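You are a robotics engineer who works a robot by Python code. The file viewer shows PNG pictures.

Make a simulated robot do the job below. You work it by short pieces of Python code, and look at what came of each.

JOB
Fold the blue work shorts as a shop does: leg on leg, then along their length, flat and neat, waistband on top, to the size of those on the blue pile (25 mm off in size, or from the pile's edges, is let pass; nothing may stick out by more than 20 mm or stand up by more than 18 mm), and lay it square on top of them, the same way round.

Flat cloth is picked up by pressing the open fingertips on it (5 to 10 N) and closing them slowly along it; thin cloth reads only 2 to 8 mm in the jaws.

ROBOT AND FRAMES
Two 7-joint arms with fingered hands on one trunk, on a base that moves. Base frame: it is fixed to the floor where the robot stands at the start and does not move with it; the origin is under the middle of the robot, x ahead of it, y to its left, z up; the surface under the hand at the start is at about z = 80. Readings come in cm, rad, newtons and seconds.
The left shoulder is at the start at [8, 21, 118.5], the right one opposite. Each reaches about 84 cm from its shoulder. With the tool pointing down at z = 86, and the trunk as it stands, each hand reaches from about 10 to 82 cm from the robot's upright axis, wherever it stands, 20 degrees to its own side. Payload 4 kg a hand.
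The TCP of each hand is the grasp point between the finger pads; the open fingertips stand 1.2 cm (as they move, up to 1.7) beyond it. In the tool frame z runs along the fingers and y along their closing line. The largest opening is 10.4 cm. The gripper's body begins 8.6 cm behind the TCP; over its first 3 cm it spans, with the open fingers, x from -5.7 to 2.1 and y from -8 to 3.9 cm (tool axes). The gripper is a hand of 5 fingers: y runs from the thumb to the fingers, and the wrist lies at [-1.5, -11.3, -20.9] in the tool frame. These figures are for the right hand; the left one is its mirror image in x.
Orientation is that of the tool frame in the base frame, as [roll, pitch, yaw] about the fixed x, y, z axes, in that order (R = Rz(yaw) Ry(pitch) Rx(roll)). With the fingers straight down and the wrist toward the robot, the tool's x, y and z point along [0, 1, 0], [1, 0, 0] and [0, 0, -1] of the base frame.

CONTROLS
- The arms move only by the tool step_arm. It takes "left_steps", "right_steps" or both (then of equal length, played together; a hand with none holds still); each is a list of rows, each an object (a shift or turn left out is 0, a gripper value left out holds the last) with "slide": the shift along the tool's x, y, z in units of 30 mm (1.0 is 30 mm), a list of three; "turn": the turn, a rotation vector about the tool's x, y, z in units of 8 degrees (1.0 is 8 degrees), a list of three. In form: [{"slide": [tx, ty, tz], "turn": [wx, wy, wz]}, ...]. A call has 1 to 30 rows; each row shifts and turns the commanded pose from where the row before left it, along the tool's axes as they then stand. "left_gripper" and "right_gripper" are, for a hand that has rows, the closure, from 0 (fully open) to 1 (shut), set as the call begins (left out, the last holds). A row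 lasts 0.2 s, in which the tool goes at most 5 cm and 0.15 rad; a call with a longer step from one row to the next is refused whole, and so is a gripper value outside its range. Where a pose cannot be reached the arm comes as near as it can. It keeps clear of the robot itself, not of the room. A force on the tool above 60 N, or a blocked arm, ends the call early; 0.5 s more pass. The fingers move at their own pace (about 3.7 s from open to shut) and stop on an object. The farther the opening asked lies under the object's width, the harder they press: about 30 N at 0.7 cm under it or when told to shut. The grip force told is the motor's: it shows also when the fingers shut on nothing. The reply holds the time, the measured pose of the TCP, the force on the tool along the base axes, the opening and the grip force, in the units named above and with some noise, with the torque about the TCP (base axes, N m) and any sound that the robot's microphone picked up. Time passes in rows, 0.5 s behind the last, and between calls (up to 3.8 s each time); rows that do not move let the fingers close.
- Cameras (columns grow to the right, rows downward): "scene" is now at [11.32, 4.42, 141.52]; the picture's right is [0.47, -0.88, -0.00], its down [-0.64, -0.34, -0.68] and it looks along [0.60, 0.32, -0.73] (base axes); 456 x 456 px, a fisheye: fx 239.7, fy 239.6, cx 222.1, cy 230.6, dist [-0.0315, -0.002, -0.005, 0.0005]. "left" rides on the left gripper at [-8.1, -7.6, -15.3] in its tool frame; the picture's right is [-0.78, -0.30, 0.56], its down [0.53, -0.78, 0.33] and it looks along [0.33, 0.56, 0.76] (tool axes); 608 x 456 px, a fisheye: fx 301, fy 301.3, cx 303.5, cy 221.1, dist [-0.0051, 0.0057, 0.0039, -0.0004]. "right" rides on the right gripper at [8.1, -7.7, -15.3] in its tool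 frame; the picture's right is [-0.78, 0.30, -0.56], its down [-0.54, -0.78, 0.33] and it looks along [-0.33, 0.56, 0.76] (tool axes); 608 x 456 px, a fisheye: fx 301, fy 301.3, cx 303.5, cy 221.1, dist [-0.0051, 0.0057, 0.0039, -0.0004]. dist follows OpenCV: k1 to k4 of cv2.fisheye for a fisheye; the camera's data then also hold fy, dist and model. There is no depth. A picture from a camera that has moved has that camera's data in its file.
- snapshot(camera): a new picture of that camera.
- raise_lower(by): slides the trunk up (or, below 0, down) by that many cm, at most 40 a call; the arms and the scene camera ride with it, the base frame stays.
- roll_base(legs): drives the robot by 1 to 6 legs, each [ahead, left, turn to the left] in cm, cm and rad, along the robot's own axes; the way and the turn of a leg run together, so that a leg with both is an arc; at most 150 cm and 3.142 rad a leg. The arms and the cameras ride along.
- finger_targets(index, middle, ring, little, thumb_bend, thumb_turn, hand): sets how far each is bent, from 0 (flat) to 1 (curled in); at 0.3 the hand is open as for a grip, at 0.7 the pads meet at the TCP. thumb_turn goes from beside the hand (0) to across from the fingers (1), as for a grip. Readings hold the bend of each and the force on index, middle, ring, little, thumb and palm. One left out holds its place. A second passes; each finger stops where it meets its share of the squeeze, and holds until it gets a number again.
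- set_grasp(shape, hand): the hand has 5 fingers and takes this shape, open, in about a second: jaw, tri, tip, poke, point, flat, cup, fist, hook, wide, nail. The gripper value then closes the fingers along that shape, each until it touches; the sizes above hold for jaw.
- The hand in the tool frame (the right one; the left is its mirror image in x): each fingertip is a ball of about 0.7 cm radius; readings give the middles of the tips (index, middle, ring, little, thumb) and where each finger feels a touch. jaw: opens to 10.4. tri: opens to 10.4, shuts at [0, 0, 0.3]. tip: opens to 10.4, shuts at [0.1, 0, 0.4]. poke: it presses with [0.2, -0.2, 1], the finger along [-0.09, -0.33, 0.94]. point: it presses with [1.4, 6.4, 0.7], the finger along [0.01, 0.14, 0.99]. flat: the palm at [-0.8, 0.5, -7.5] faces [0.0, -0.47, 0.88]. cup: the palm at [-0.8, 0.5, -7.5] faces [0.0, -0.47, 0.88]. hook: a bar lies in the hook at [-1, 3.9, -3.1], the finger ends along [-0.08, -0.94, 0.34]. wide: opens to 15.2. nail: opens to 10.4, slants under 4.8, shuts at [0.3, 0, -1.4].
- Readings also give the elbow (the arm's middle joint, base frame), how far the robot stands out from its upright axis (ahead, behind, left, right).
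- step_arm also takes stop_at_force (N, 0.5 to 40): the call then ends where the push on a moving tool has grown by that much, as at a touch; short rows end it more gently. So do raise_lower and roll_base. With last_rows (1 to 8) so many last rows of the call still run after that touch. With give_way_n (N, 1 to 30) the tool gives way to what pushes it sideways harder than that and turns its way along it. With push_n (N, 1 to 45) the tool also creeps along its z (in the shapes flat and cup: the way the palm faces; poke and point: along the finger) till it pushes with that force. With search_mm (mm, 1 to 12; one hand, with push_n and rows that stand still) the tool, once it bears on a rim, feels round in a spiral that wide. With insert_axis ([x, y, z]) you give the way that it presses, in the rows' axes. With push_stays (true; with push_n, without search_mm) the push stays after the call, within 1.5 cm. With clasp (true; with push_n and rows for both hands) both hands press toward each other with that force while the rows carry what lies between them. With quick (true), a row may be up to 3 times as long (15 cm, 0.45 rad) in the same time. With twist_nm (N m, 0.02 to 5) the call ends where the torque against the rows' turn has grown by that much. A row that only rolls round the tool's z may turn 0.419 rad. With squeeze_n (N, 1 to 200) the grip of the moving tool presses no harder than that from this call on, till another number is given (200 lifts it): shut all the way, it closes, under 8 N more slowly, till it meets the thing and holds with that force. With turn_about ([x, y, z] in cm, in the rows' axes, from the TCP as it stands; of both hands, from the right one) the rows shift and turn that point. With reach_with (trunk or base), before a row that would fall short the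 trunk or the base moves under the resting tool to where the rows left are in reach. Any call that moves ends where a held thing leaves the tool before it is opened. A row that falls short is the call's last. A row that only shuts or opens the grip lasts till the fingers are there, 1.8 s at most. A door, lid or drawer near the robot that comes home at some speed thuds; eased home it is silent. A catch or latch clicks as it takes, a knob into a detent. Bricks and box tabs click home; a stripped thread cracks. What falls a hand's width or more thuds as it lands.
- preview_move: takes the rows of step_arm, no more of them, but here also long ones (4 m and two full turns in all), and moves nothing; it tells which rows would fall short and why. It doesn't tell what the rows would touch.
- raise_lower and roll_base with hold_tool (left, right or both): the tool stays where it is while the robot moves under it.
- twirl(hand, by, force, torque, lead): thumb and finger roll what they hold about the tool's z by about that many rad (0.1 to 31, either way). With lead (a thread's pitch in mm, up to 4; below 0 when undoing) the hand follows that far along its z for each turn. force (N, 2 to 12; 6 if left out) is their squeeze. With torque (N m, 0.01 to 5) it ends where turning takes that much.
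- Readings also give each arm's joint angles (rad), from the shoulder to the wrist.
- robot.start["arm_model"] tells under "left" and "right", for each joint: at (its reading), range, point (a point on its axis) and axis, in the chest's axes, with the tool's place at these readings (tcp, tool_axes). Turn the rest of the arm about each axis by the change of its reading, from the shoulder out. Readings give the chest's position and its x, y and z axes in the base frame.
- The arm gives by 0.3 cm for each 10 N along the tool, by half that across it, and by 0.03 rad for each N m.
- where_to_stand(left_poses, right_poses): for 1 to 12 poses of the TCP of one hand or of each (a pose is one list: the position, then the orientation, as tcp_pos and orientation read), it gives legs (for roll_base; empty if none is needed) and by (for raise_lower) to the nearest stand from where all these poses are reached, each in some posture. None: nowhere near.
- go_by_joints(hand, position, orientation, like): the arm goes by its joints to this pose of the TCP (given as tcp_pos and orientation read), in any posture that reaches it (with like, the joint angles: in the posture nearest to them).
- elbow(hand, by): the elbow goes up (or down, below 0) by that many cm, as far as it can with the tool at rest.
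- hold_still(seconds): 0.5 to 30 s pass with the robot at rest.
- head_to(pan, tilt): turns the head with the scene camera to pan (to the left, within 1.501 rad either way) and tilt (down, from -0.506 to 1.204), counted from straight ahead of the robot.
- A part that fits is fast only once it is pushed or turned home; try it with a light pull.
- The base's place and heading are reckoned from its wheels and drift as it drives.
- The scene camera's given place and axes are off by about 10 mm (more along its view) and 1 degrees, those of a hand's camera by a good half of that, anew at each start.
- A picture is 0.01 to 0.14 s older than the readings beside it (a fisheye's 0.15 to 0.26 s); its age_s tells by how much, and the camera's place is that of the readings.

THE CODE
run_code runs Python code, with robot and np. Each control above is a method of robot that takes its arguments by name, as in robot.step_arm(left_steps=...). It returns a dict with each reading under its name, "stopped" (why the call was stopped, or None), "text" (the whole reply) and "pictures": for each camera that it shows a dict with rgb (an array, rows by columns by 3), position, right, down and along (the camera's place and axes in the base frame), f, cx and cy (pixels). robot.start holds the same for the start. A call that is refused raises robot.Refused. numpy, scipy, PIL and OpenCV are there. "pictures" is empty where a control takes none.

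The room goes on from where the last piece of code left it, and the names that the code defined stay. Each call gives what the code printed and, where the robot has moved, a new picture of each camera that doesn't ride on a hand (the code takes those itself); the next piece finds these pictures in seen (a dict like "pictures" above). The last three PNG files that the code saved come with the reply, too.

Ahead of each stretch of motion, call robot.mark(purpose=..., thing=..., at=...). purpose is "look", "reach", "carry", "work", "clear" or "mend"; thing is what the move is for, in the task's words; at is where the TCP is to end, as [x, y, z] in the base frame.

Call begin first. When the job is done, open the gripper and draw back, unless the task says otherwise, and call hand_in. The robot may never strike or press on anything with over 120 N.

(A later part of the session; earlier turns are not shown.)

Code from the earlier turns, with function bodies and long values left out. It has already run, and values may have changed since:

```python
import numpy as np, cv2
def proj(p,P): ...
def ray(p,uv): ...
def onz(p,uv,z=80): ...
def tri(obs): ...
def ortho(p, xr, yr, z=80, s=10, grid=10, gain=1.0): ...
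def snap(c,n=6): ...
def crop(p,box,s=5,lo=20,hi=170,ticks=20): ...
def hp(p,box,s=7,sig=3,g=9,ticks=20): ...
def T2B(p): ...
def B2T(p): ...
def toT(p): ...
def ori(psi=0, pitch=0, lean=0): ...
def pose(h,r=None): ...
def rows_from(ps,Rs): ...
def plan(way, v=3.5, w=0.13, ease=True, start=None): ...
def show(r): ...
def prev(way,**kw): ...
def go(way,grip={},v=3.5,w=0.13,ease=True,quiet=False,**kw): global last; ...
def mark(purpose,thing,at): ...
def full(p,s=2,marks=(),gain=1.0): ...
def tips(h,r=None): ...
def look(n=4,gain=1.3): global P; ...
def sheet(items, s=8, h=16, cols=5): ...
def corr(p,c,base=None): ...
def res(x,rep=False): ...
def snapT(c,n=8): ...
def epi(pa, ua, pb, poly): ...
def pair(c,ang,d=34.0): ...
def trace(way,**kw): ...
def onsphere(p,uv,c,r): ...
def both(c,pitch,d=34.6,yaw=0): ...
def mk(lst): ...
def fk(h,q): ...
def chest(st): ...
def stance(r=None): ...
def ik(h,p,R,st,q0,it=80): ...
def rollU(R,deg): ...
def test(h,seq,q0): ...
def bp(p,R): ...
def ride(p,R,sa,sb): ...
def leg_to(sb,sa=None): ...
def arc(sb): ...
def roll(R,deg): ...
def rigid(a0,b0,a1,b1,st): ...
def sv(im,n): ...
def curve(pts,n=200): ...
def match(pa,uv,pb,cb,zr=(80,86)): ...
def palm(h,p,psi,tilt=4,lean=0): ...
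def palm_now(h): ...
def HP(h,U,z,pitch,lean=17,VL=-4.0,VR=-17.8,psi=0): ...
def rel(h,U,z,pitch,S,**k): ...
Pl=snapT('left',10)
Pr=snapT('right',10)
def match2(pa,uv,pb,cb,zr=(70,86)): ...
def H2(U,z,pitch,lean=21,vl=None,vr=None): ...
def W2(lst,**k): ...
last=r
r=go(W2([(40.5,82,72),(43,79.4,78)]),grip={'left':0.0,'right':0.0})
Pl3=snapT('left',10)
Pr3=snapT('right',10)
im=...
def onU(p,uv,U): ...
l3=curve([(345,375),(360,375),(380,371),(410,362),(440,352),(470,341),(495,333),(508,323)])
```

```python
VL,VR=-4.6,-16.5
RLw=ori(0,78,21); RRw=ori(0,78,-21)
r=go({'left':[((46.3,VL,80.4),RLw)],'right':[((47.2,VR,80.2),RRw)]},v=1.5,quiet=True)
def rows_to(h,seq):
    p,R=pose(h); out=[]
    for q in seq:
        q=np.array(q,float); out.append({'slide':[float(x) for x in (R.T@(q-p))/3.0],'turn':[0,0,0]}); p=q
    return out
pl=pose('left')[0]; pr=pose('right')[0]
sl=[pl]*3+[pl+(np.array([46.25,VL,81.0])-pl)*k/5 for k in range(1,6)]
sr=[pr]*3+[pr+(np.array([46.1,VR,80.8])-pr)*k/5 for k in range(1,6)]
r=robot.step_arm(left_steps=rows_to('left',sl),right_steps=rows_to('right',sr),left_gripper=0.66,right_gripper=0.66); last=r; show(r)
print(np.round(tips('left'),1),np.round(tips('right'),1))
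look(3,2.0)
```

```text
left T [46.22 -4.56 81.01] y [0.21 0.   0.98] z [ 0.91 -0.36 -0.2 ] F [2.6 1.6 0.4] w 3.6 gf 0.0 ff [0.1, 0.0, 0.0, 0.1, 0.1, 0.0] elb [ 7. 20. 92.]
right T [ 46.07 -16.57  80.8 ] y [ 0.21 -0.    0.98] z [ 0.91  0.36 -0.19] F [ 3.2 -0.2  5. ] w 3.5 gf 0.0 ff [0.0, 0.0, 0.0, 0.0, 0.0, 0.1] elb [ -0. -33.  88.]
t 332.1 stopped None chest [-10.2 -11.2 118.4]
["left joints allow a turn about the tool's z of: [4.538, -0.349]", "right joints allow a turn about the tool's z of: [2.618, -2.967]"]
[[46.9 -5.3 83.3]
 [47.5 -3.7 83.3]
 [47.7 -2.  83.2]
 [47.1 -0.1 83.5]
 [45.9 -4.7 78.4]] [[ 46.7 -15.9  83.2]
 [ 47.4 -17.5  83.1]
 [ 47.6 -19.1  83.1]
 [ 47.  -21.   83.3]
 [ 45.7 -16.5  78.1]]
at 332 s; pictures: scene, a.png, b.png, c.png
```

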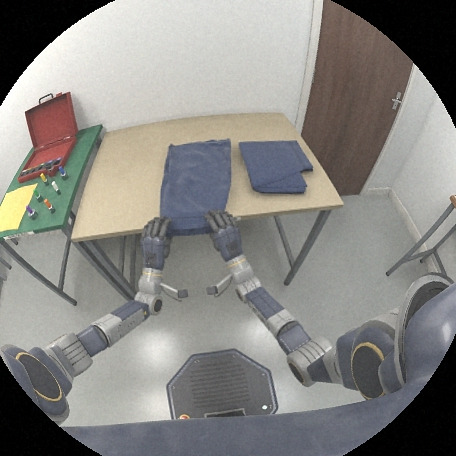

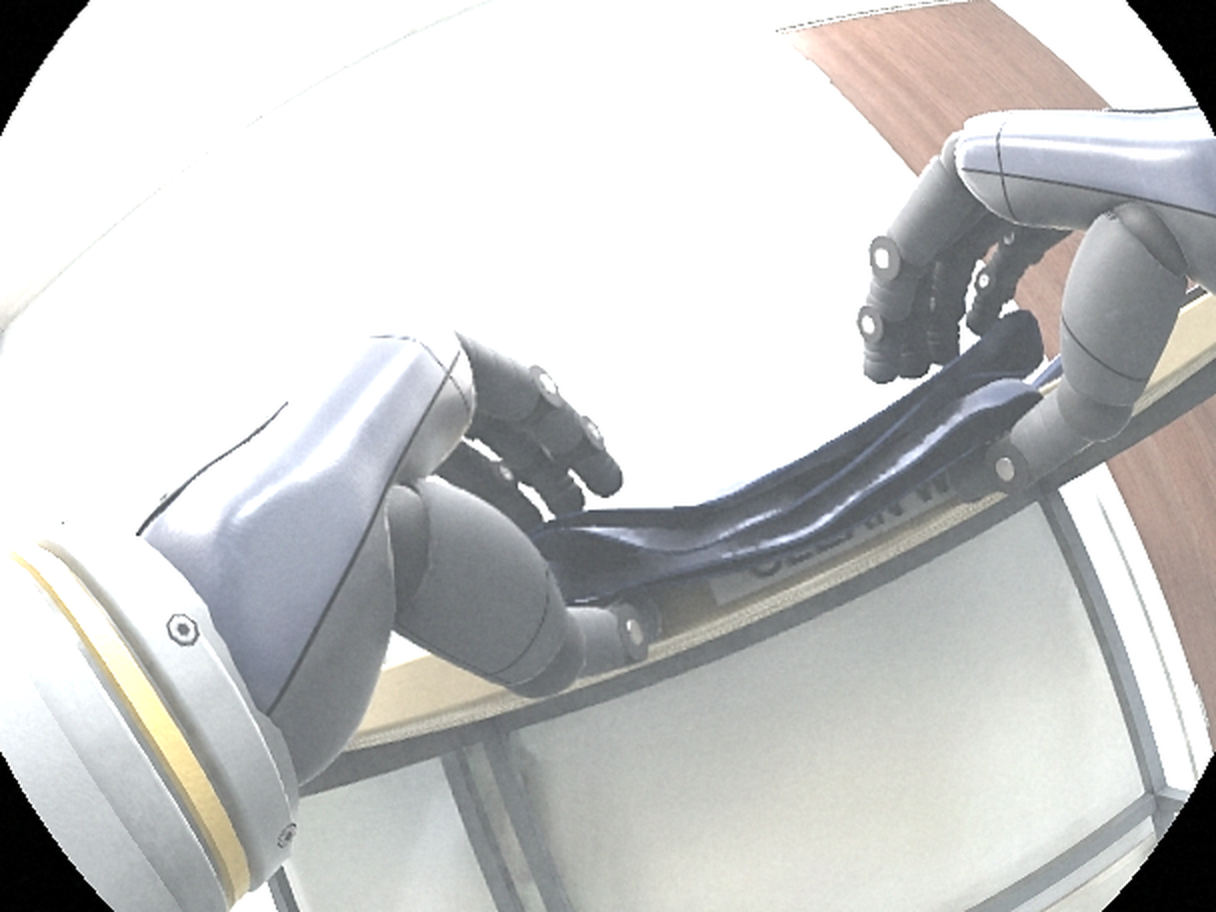

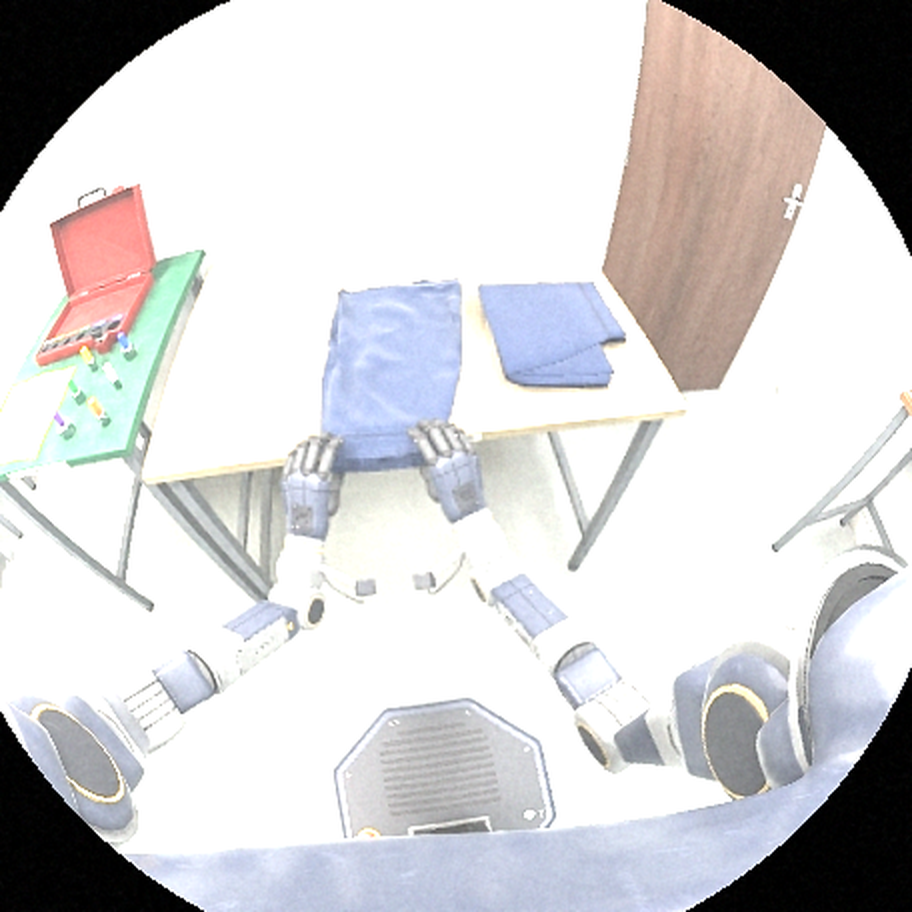

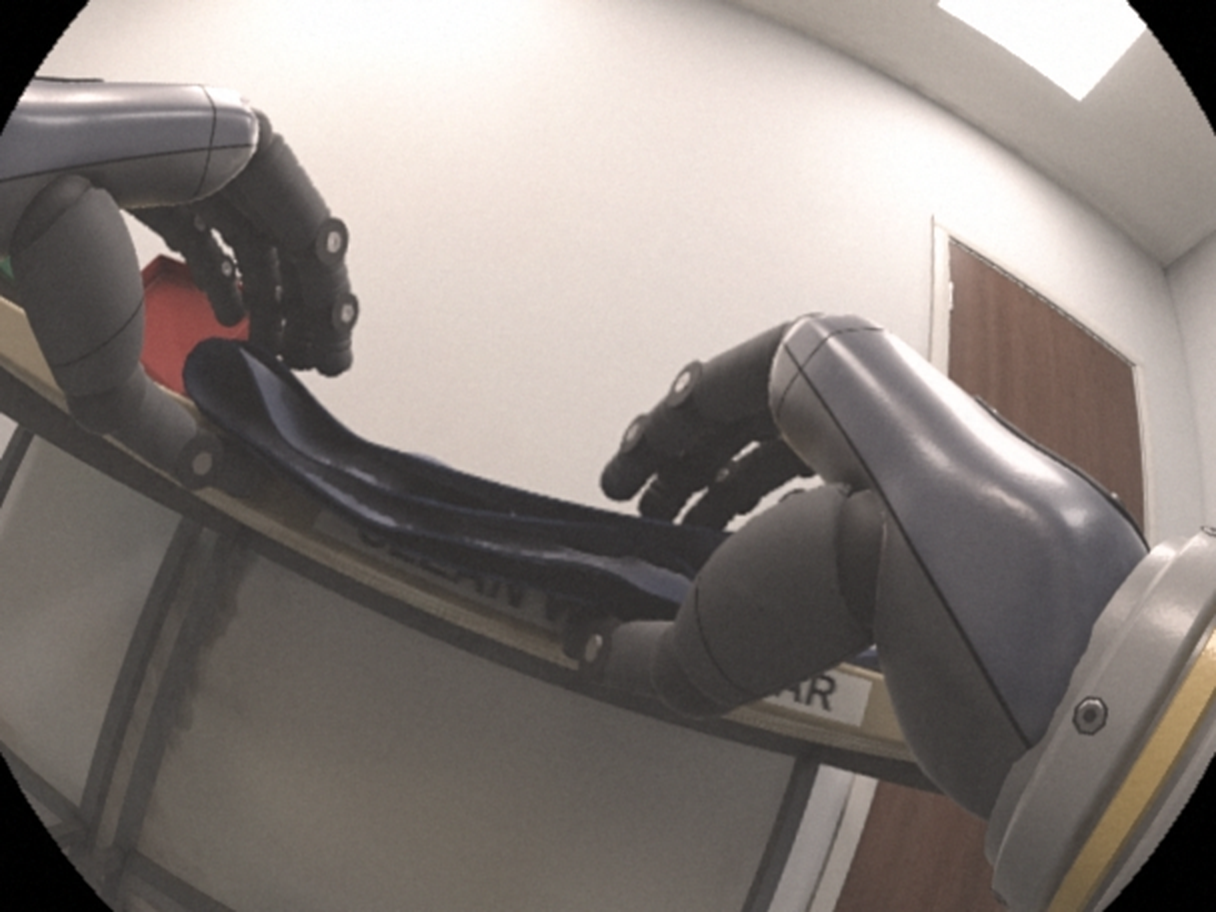

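```python
pl=pose('left')[0]; pr=pose('right')[0]
sl=[pl+(np.array([46.55,VL,81.3])-pl)*min(1,k/4) for k in range(1,8)]
sr=[pr+(np.array([46.35,VR,81.1])-pr)*min(1,k/4) for k in range(1,8)]
r=robot.step_arm(left_steps=rows_to('left',sl),right_steps=rows_to('right',sr),left_gripper=1.0,right_gripper=1.0); last=r; show(r)
mark('work','blue work shorts, folded along their length',(38,VL,100))
r=go(W2([(44,86,72),(40,95,60)]),v=2.2)
look(3,1.6)
```

```text
left T [46.52 -4.54 81.31] y [0.21 0.   0.98] z [ 0.91 -0.36 -0.2 ] F [0.9 0.2 0.7] w 0.0 gf 26.2 ff [0.0, 0.0, 0.0, 0.1, 0.0, 0.0] elb [ 7. 20. 92.]
right T [ 46.33 -16.48  81.21] y [ 0.2  -0.    0.98] z [ 0.91  0.36 -0.19] F [ 2.6 -0.1  5.6] w 0.0 gf 29.5 ff [0.1, 0.0, 0.0, 0.0, 0.0, 0.0] elb [ -0. -33.  88.]
t 334.0 stopped None chest [-10.3 -11.2 118.4]
["left joints allow a turn about the tool's z of: [4.538, -0.349]", "right joints allow a turn about the tool's z of: [2.618, -2.967]"]
left T [40.   -4.68 94.94] y [ 0.5  -0.    0.87] z [ 0.81 -0.35 -0.47] F [ 0.3 -0.2 -0.1] w 0.0 gf 30.1 ff [0.0, 0.0, 0.1, 0.1, 0.1, 0.0] elb [-4. 24. 92.]
right T [ 40.12 -16.52  94.93] y [ 0.5  -0.    0.86] z [ 0.81  0.36 -0.47] F [ 3.1 -0.5  3. ] w 0.0 gf 29.8 ff [0.1, 0.0, 0.0, 0.0, 0.0, 0.1] elb [-11. -34.  90.]
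t 336.5 stopped None chest [-10.3 -11.2 118.4]
["left joints allow a turn about the tool's z of: [1.745, -2.793]", "right joints allow a turn about the tool's z of: [0.0, 0.0]"]
at 337 s; pictures: scene, a.png, b.png, c.png
```

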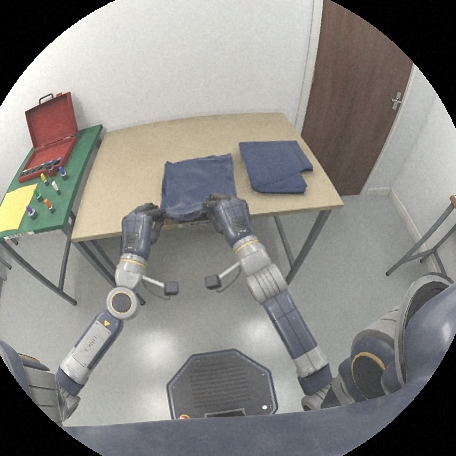

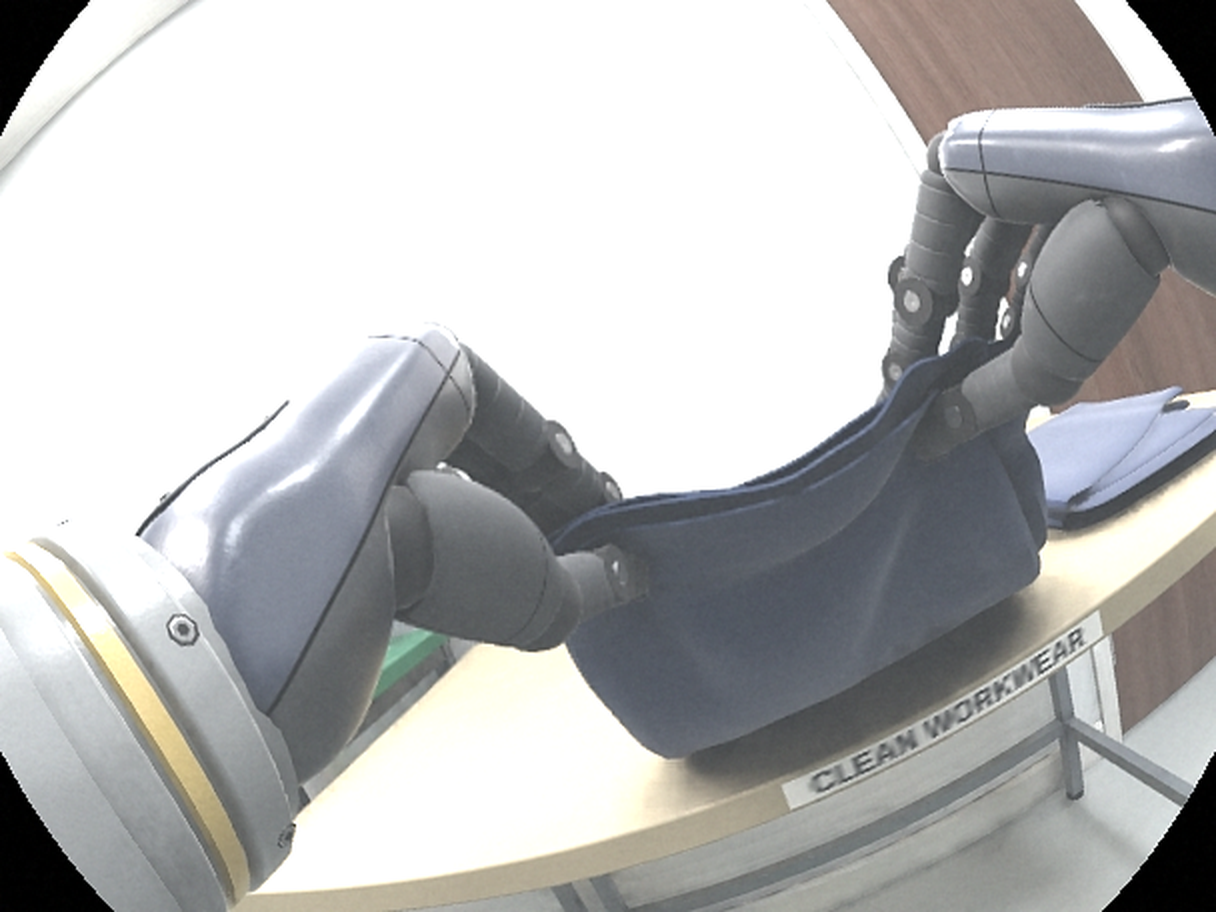

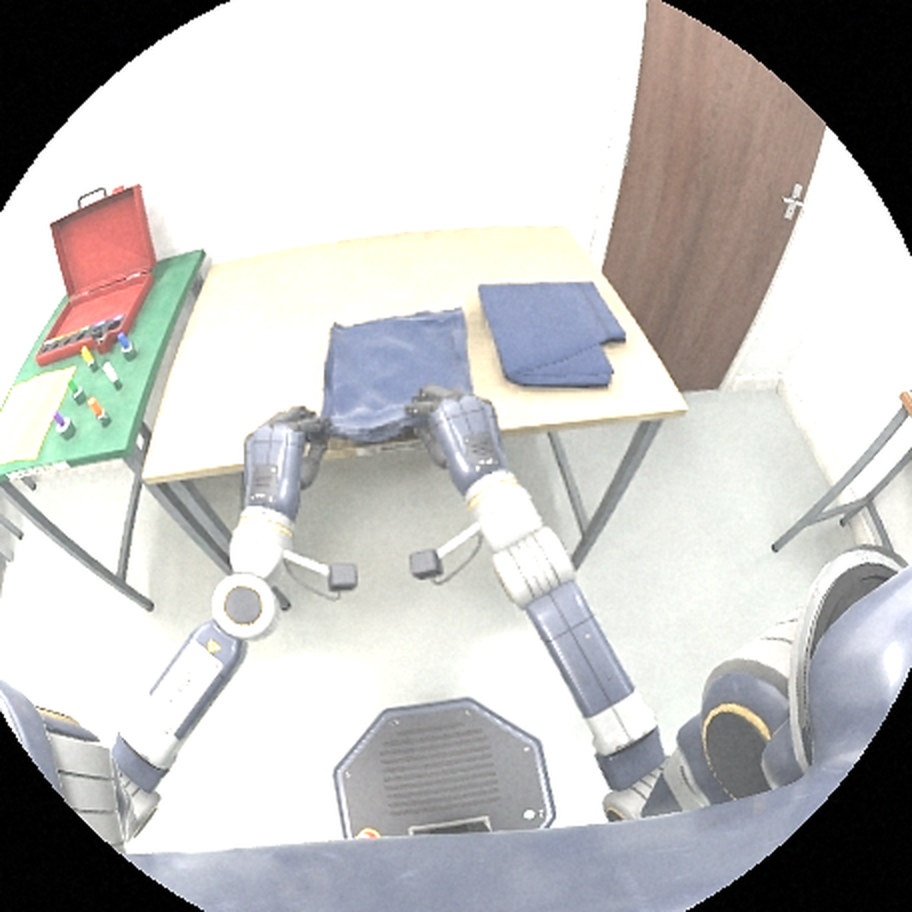

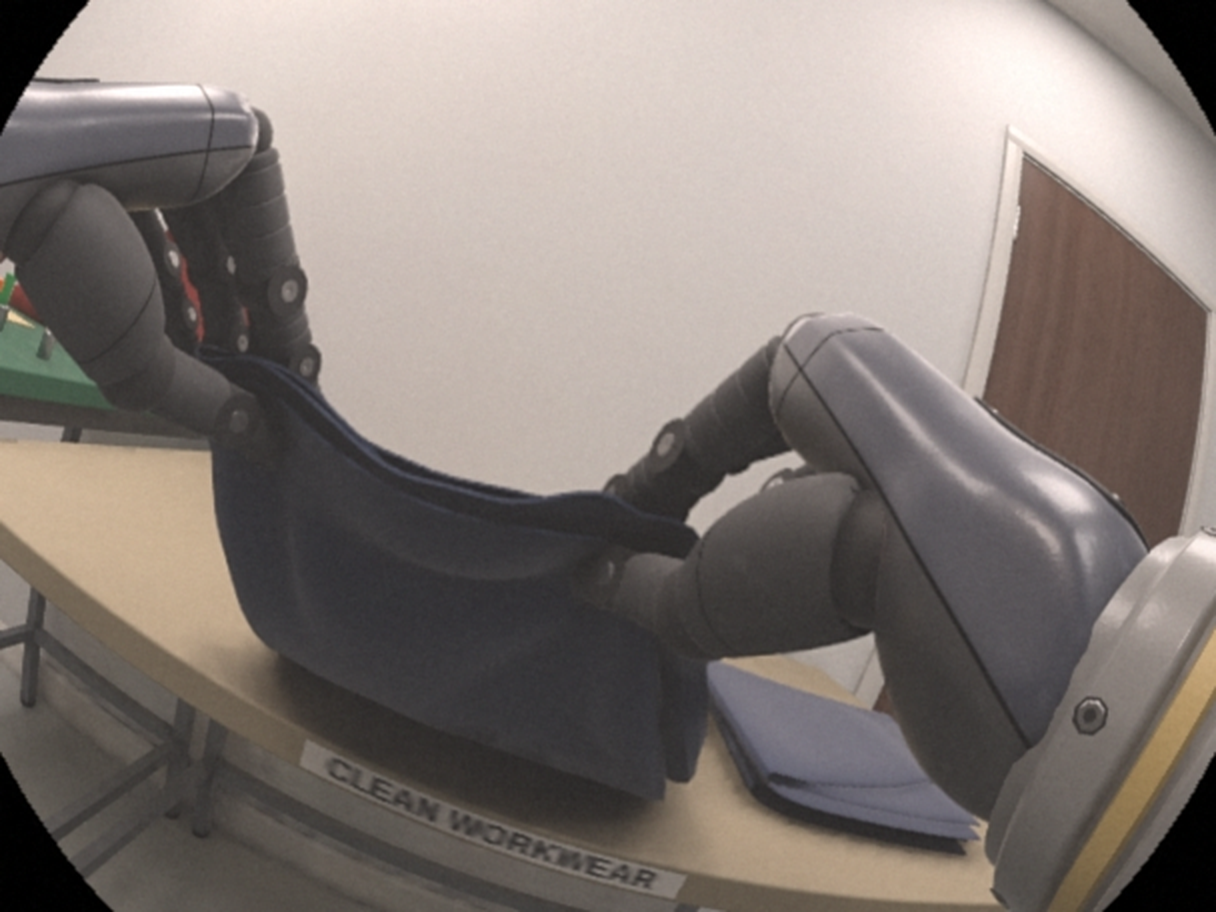

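```python
Ps=snapT('scene',8)
sv(ortho(Ps,(38,98),(-68,8),z=81.3,s=14,grid=5,gain=1.6),'a.png')
```

```text
at 337 s; pictures: a.png
```

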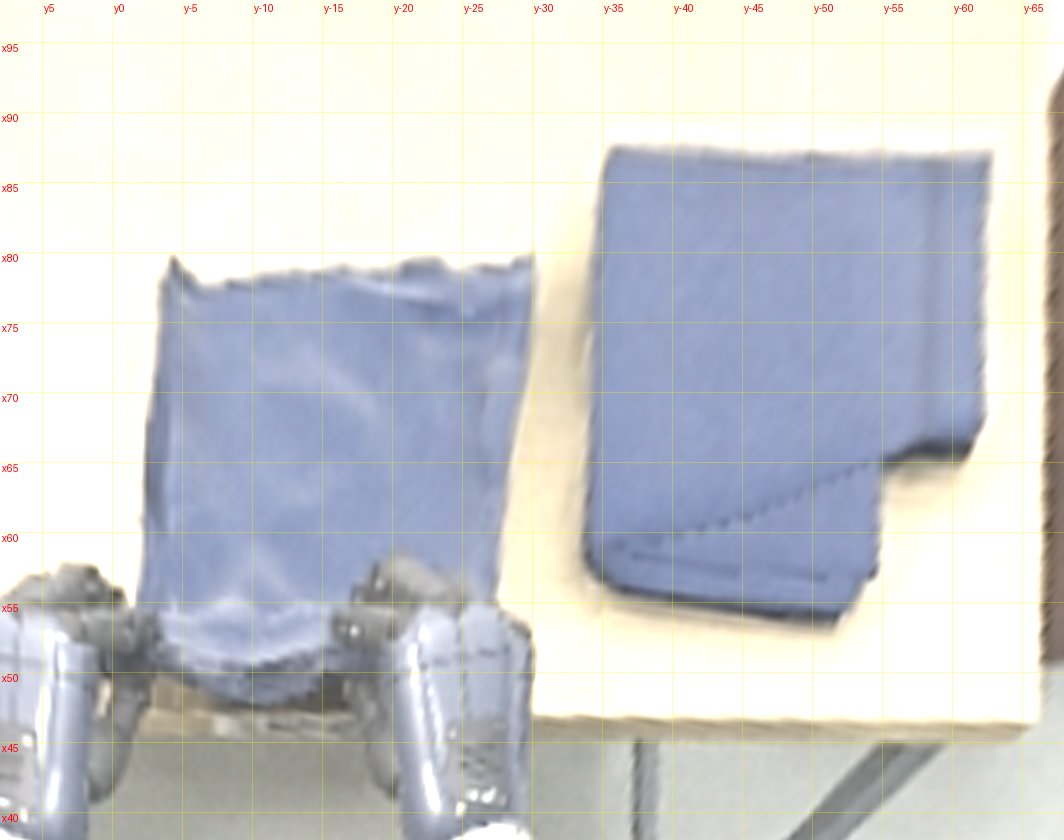

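```python
VL,VR=-4.3,-16.8
way=W2([(36.5,107,42)])
prev(way)
r=go(way,v=2.2)
Ps=snapT('scene',8)
look(2,1.4)
sv(ortho(Ps,(38,98),(-68,8),z=81.3,s=14,grid=5,gain=1.6),'b.png')
```

```text
4 rows: every row is in reach
left fingertips at the last pose, as now bent (base frame): [[36.2, 9.2, 107.2], [35.8, 10.7, 106.5], [35.1, 12.4, 106.3], [34.2, 14.0, 106.9], [35.0, 9.2, 106.1]]
right fingertips at the last pose, as now bent (base frame): [[40.3, -0.8, 107.3], [40.9, -1.9, 106.8], [41.7, -4.0, 106.3], [42.1, -5.7, 106.9], [39.5, -1.7, 106.2]]
left T [ 36.49  -4.26 107.02] y [ 0.74 -0.    0.67] z [ 0.62 -0.36 -0.69] F [ 1.3 -0.2 -0.1] w 0.0 gf 30.8 ff [0.1, 0.0, 0.1, 0.0, 0.1, 0.0] elb [ 8. 29. 97.]
right T [ 36.54 -16.68 107.06] y [0.74 0.   0.67] z [ 0.62  0.36 -0.69] F [ 0.7  1.7 -1. ] w 0.0 gf 30.2 ff [0.0, 0.0, 0.0, 0.1, 0.0, 0.0] elb [ -0. -31.  88.]
t 338.8 stopped None chest [-10.3 -11.2 118.4]
["left joints allow a turn about the tool's z of: [1.047, -1.047]", "right joints allow a turn about the tool's z of: [3.142, -4.712]"]
at 339 s; pictures: scene, a.png, c.png, b.png
```

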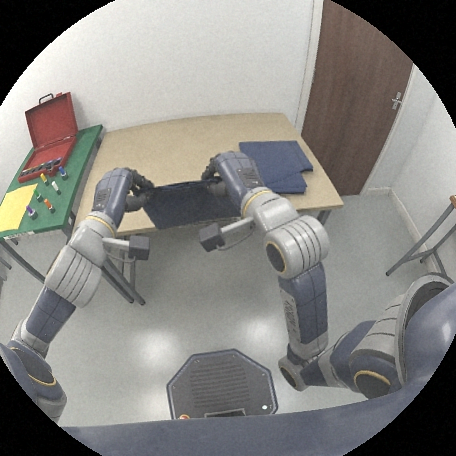

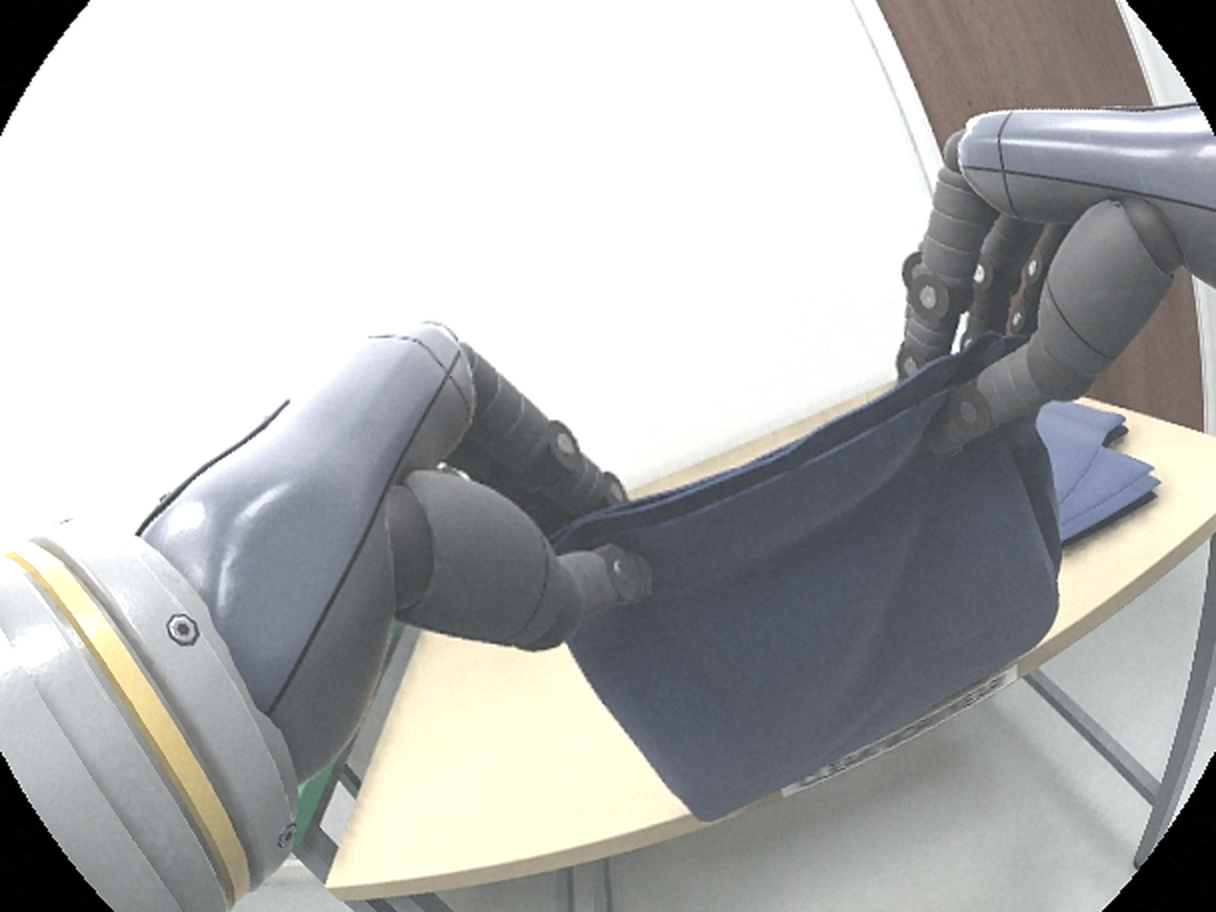

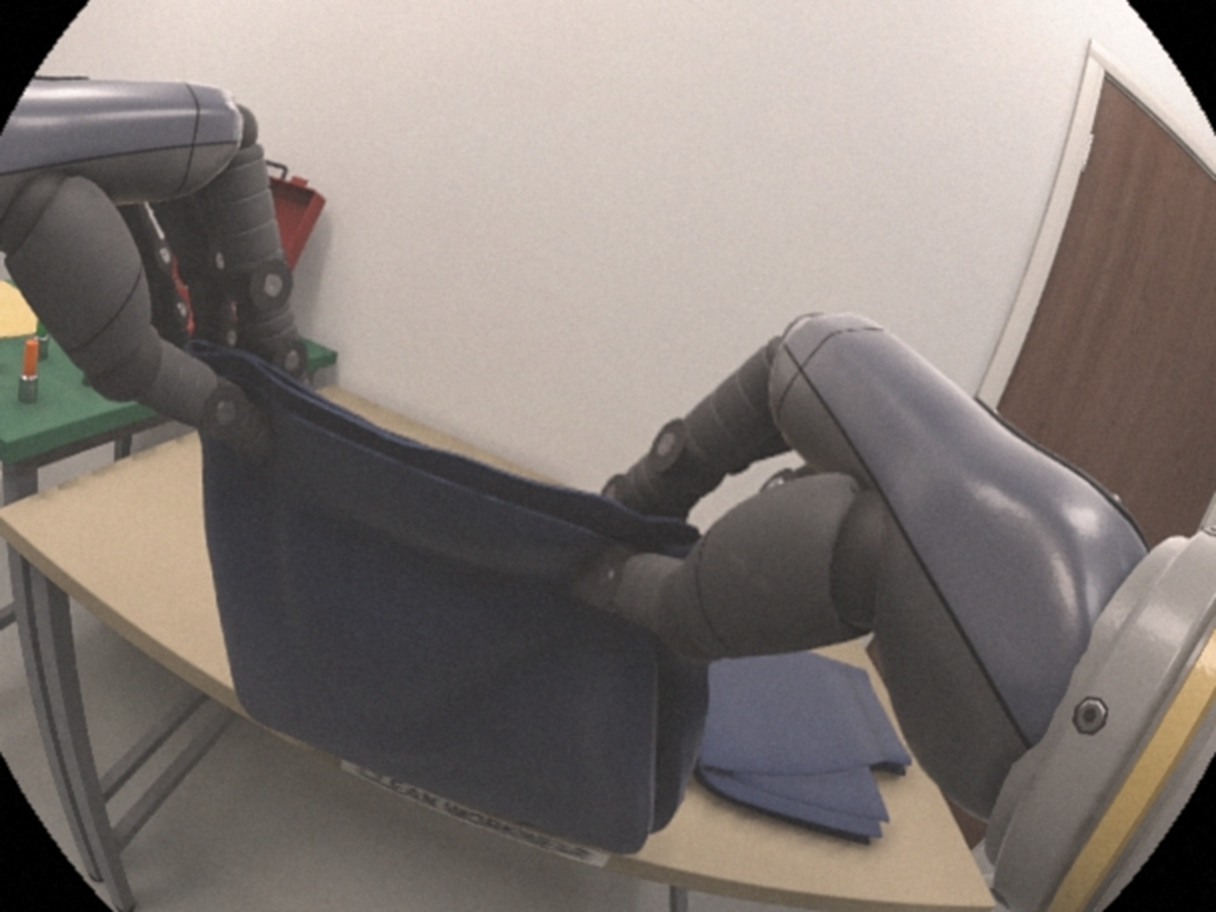

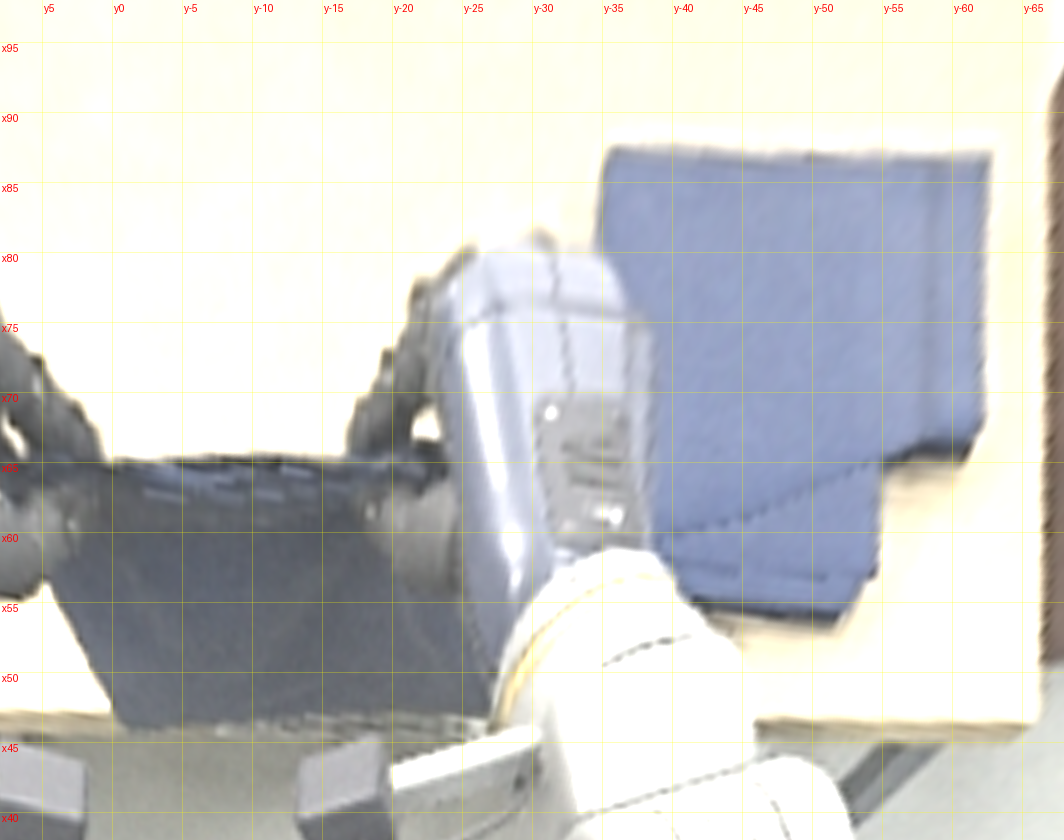

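```python
mark('work','blue work shorts, folded along their length',(67.5,VL,83.5))
r=robot.roll_base(legs=[[11.5,0,0]]); last=r; show(r); print(stance())
dv=pose('left')[0][1]-VL
way=W2([(53,101.5,28),(58,95.5,15)])
prev(way)
r=go(way,v=2.2)
look(3,1.4)
```

```text
left T [ 48.17  -4.32 107.03] y [ 0.74 -0.    0.67] z [ 0.62 -0.36 -0.69] F [ 0.2  0.  -1.1] w 0.0 gf 30.5 ff [0.0, 0.1, 0.0, 0.0, 0.0, 0.0] elb [19. 29. 97.]
right T [ 48.19 -16.77 107.02] y [0.74 0.   0.67] z [ 0.62  0.36 -0.69] F [3.3 0.3 2.3] w 0.0 gf 29.8 ff [0.1, 0.0, 0.1, 0.0, 0.0, 0.1] elb [ 11. -31.  88.]
t 341.4 stopped None chest [  1.4 -11.2 118.4]
(np.float64(1.4023307756817391), np.float64(-11.157789583765052), np.float64(-0.11301222600255151), np.float64(118.4))
5 rows: every row is in reach
left fingertips at the last pose, as now bent (base frame): [[56.1, 17.1, 95.4], [55.5, 18.6, 94.7], [54.7, 20.2, 94.5], [54.0, 21.9, 95.2], [54.6, 17.1, 94.9]]
right fingertips at the last pose, as now bent (base frame): [[60.4, 7.2, 95.4], [60.8, 6.0, 94.9], [61.3, 3.8, 94.5], [62.0, 2.2, 95.2], [59.2, 6.2, 95.0]]
left T [57.96 -4.34 95.48] y [ 0.96 -0.    0.26] z [ 0.25 -0.36 -0.9 ] F [ 1.3 -2.1  0.3] w 0.0 gf 29.9 ff [0.0, 0.0, 0.0, 0.0, 0.2, 0.1] elb [ 26.  28. 101.]
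right T [ 57.95 -16.82  95.42] y [0.96 0.   0.26] z [ 0.24  0.36 -0.9 ] F [-0.4  0.4  0.7] w 0.0 gf 29.8 ff [0.1, 0.0, 0.1, 0.0, 0.1, 0.0] elb [ 20. -28.  90.]
t 343.9 stopped None chest [  1.5 -11.2 118.4]
["left joints allow a turn about the tool's z of: [0.698, -2.269]", "right joints allow a turn about the tool's z of: [3.316, -3.491]"]
at 344 s; pictures: scene, a.png, b.png, c.png
```

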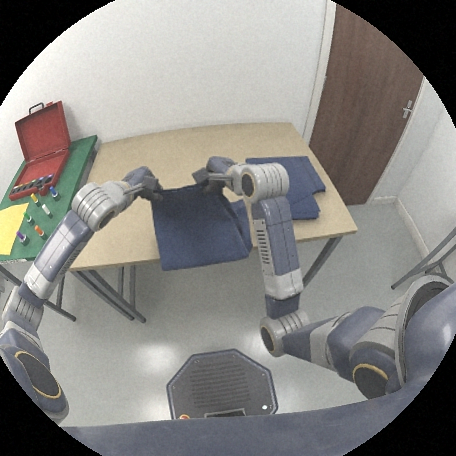

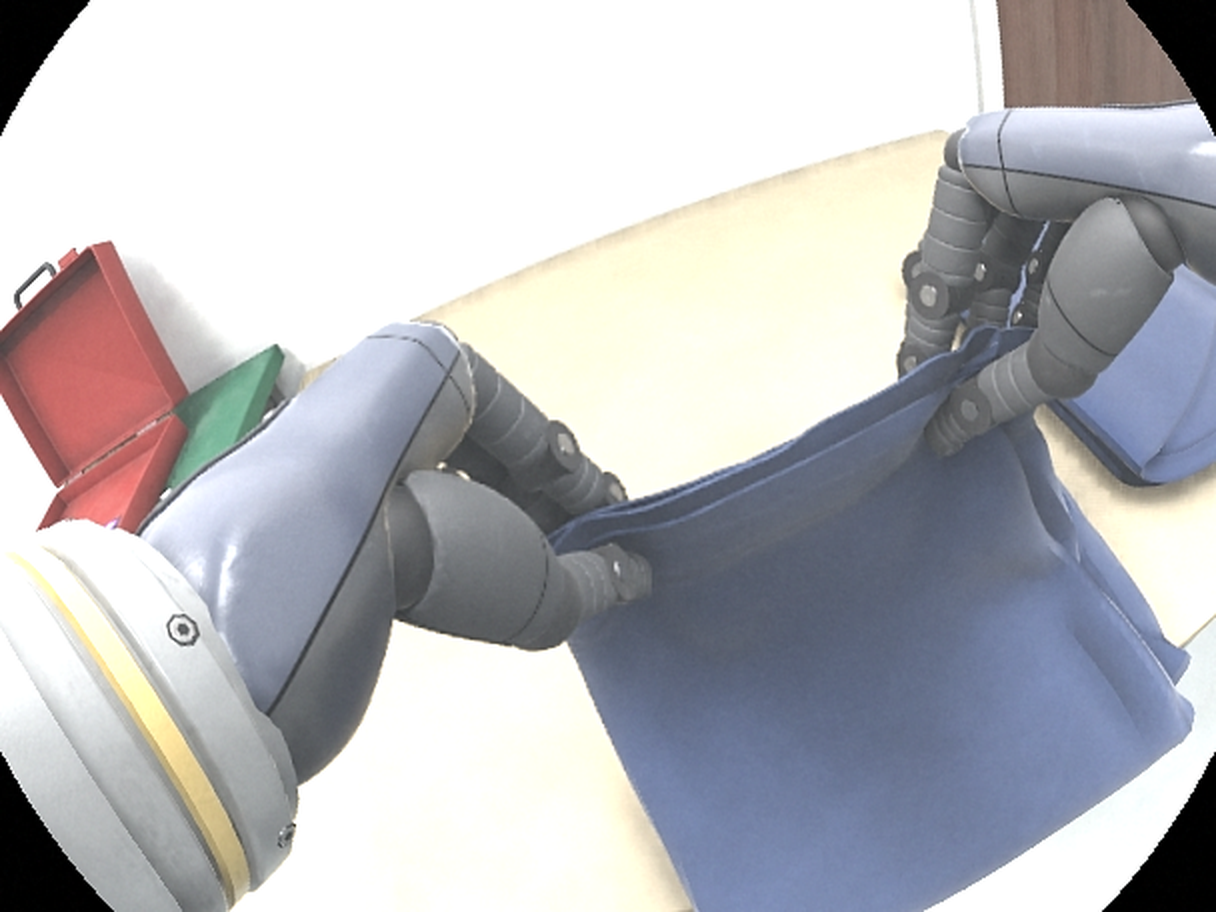

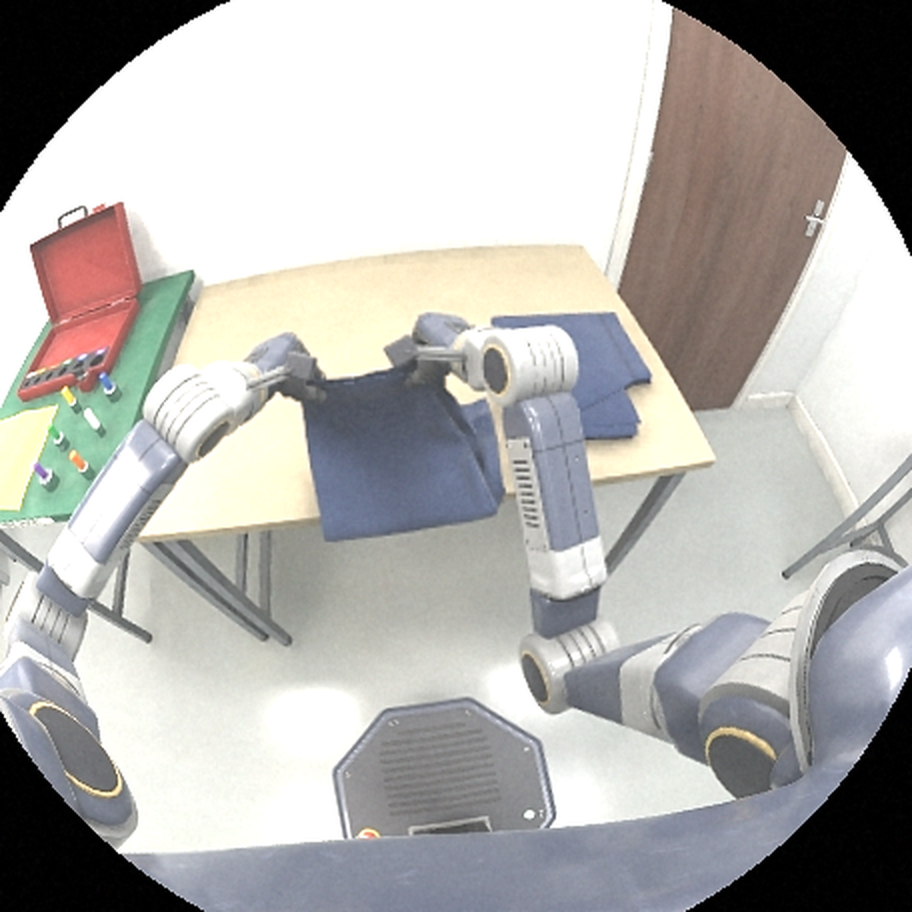

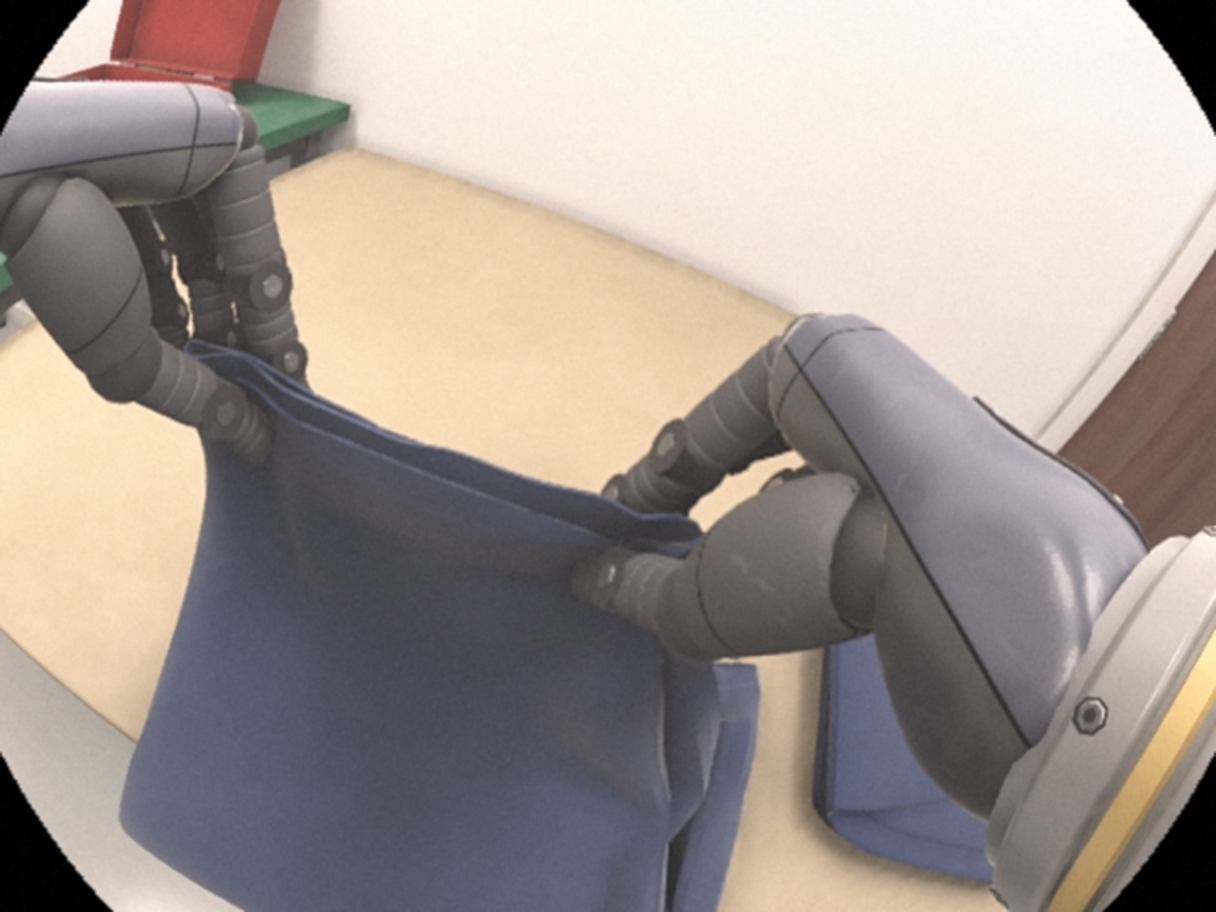

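```python
Pl=snapT('left',8); Ps=snapT('scene',10); Pr=snapT('right',8)
sv(ortho(Ps,(36,92),(-66,8),z=81.5,s=15,grid=5,gain=1.6),'a.png')
sv(crop(Pl,(480,190,608,400),s=5,lo=30,hi=170),'b.png')
print('hem outer',tri([(Pr,(377,332)),(Ps,(243.5,200))]))
print('fold left',tri([(Pr,(61,412)),(Ps,(162.5,269.5))]))
print('fold right',tri([(Pl,(596,362)),(Ps,(247.5,257))]),tri([(Pl,(594,327)),(Ps,(252,247))]))
```

```text
hem outer (array([ 66.48615287, -30.01475424,  79.66965148]), [array([-1. ,  0.8]), array([ 0.2, -0.4])])
fold left (array([44.04481556, -1.84929941, 80.50389252]), [array([-0.4, -0.5]), array([0.2, 0.1])])
fold right (array([ 43.73012161, -25.89558079,  81.7769931 ]), [array([-1. ,  2.8]), array([ 0.6, -0.8])]) (array([ 46.61352612, -27.87970449,  82.06041375]), [array([-0.9,  3.6]), array([ 0.7, -1.1])])
at 344 s; pictures: a.png, b.png
```

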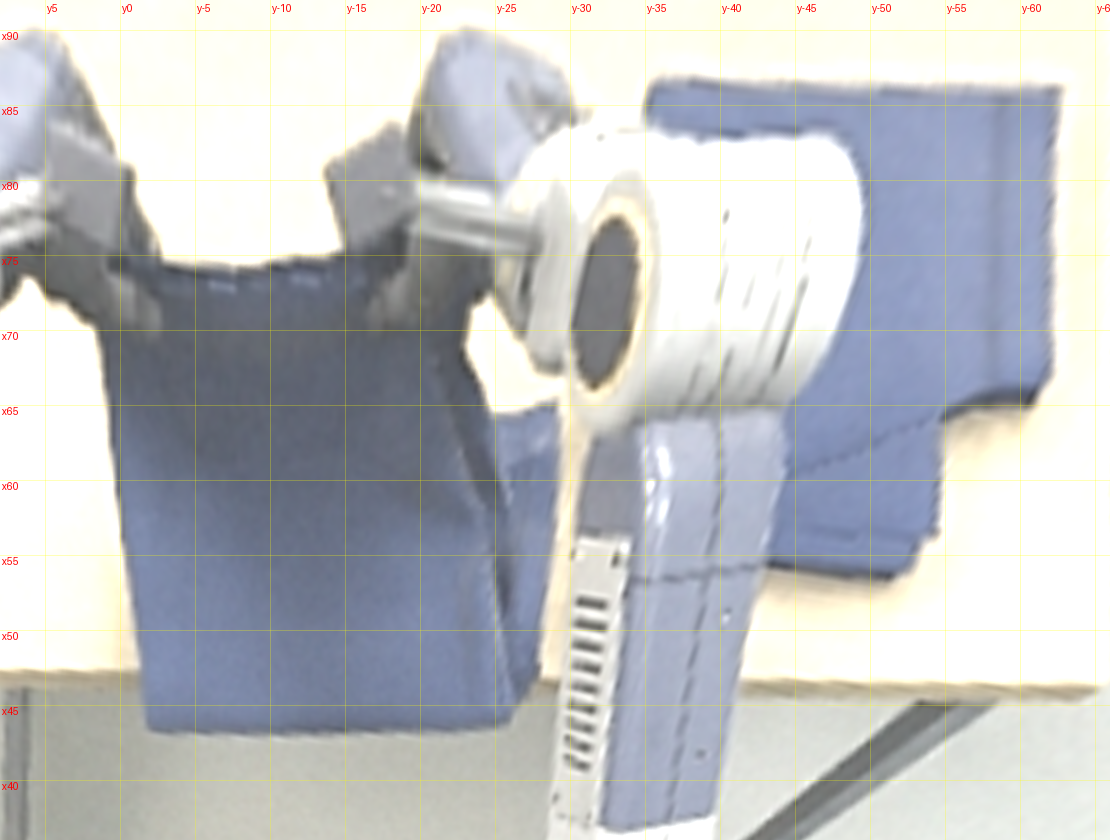

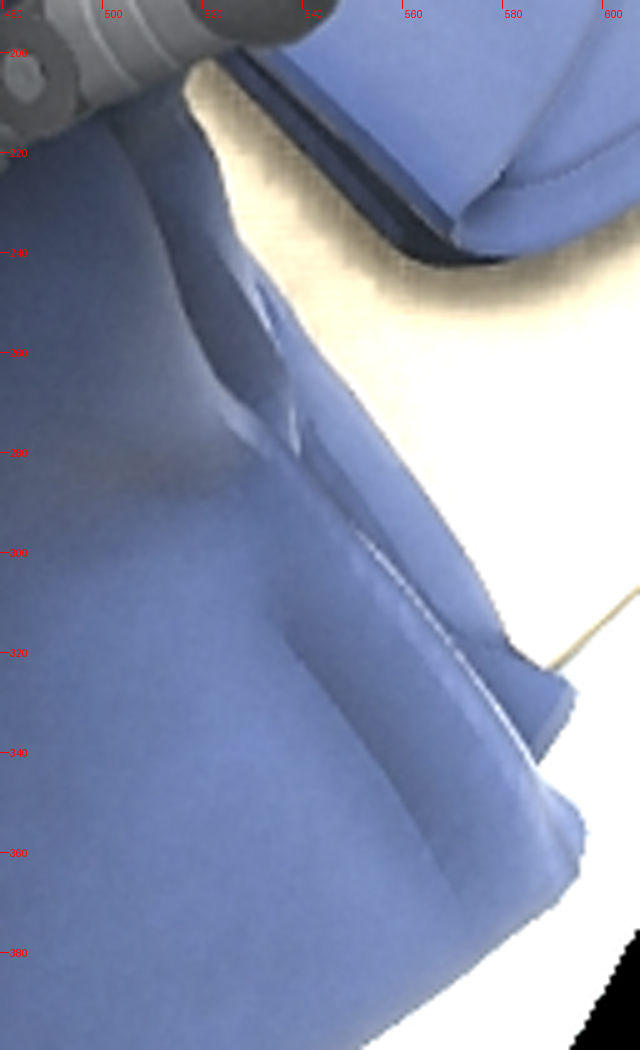

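```python
VL,VR=-3.9,-16.3
way=W2([(63,89.5,0),(66.5,85.8,-12),(68.7,83.4,-20)])
prev(way)
r=go(way,v=1.8)
Pl=snapT('left',8); Ps=snapT('scene',10); Pr=snapT('right',8)
sv(full(Pl,2,gain=1.3),'a.png'); sv(full(Pr,2,gain=1.3),'c.png')
sv(ortho(Ps,(36,92),(-66,8),z=82,s=15,grid=5,gain=1.6),'b.png')
```

```text
6 rows: every row is in reach
left fingertips at the last pose, as now bent (base frame): [[65.7, 21.4, 83.1], [64.7, 22.8, 82.5], [63.8, 24.4, 82.4], [63.5, 26.2, 82.9], [64.2, 21.4, 83.5]]
right fingertips at the last pose, as now bent (base frame): [[69.9, 11.5, 83.0], [70.1, 10.3, 82.6], [70.5, 8.0, 82.5], [71.5, 6.6, 83.0], [68.8, 10.5, 83.4]]
left T [68.72 -3.92 83.39] y [ 0.94 -0.   -0.35] z [-0.33 -0.36 -0.87] F [ 1.   0.4 -1.6] w 0.0 gf 29.6 ff [0.0, 0.1, 0.0, 0.0, 0.0, 0.0] elb [ 36.  16. 107.]
right T [ 68.75 -16.35  83.38] y [ 0.94  0.   -0.34] z [-0.32  0.36 -0.88] F [-0.7 -0.3  0.9] w 0.0 gf 30.0 ff [0.0, 0.0, 0.0, 0.0, 0.0, 0.1] elb [ 34. -27. 103.]
t 346.6 stopped None chest [  1.6 -11.2 118.5]
["left joints allow a turn about the tool's z of: [0.524, -0.698]", "right joints allow a turn about the tool's z of: [0.524, -0.524]"]
at 347 s; pictures: scene, a.png, c.png, b.png
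```

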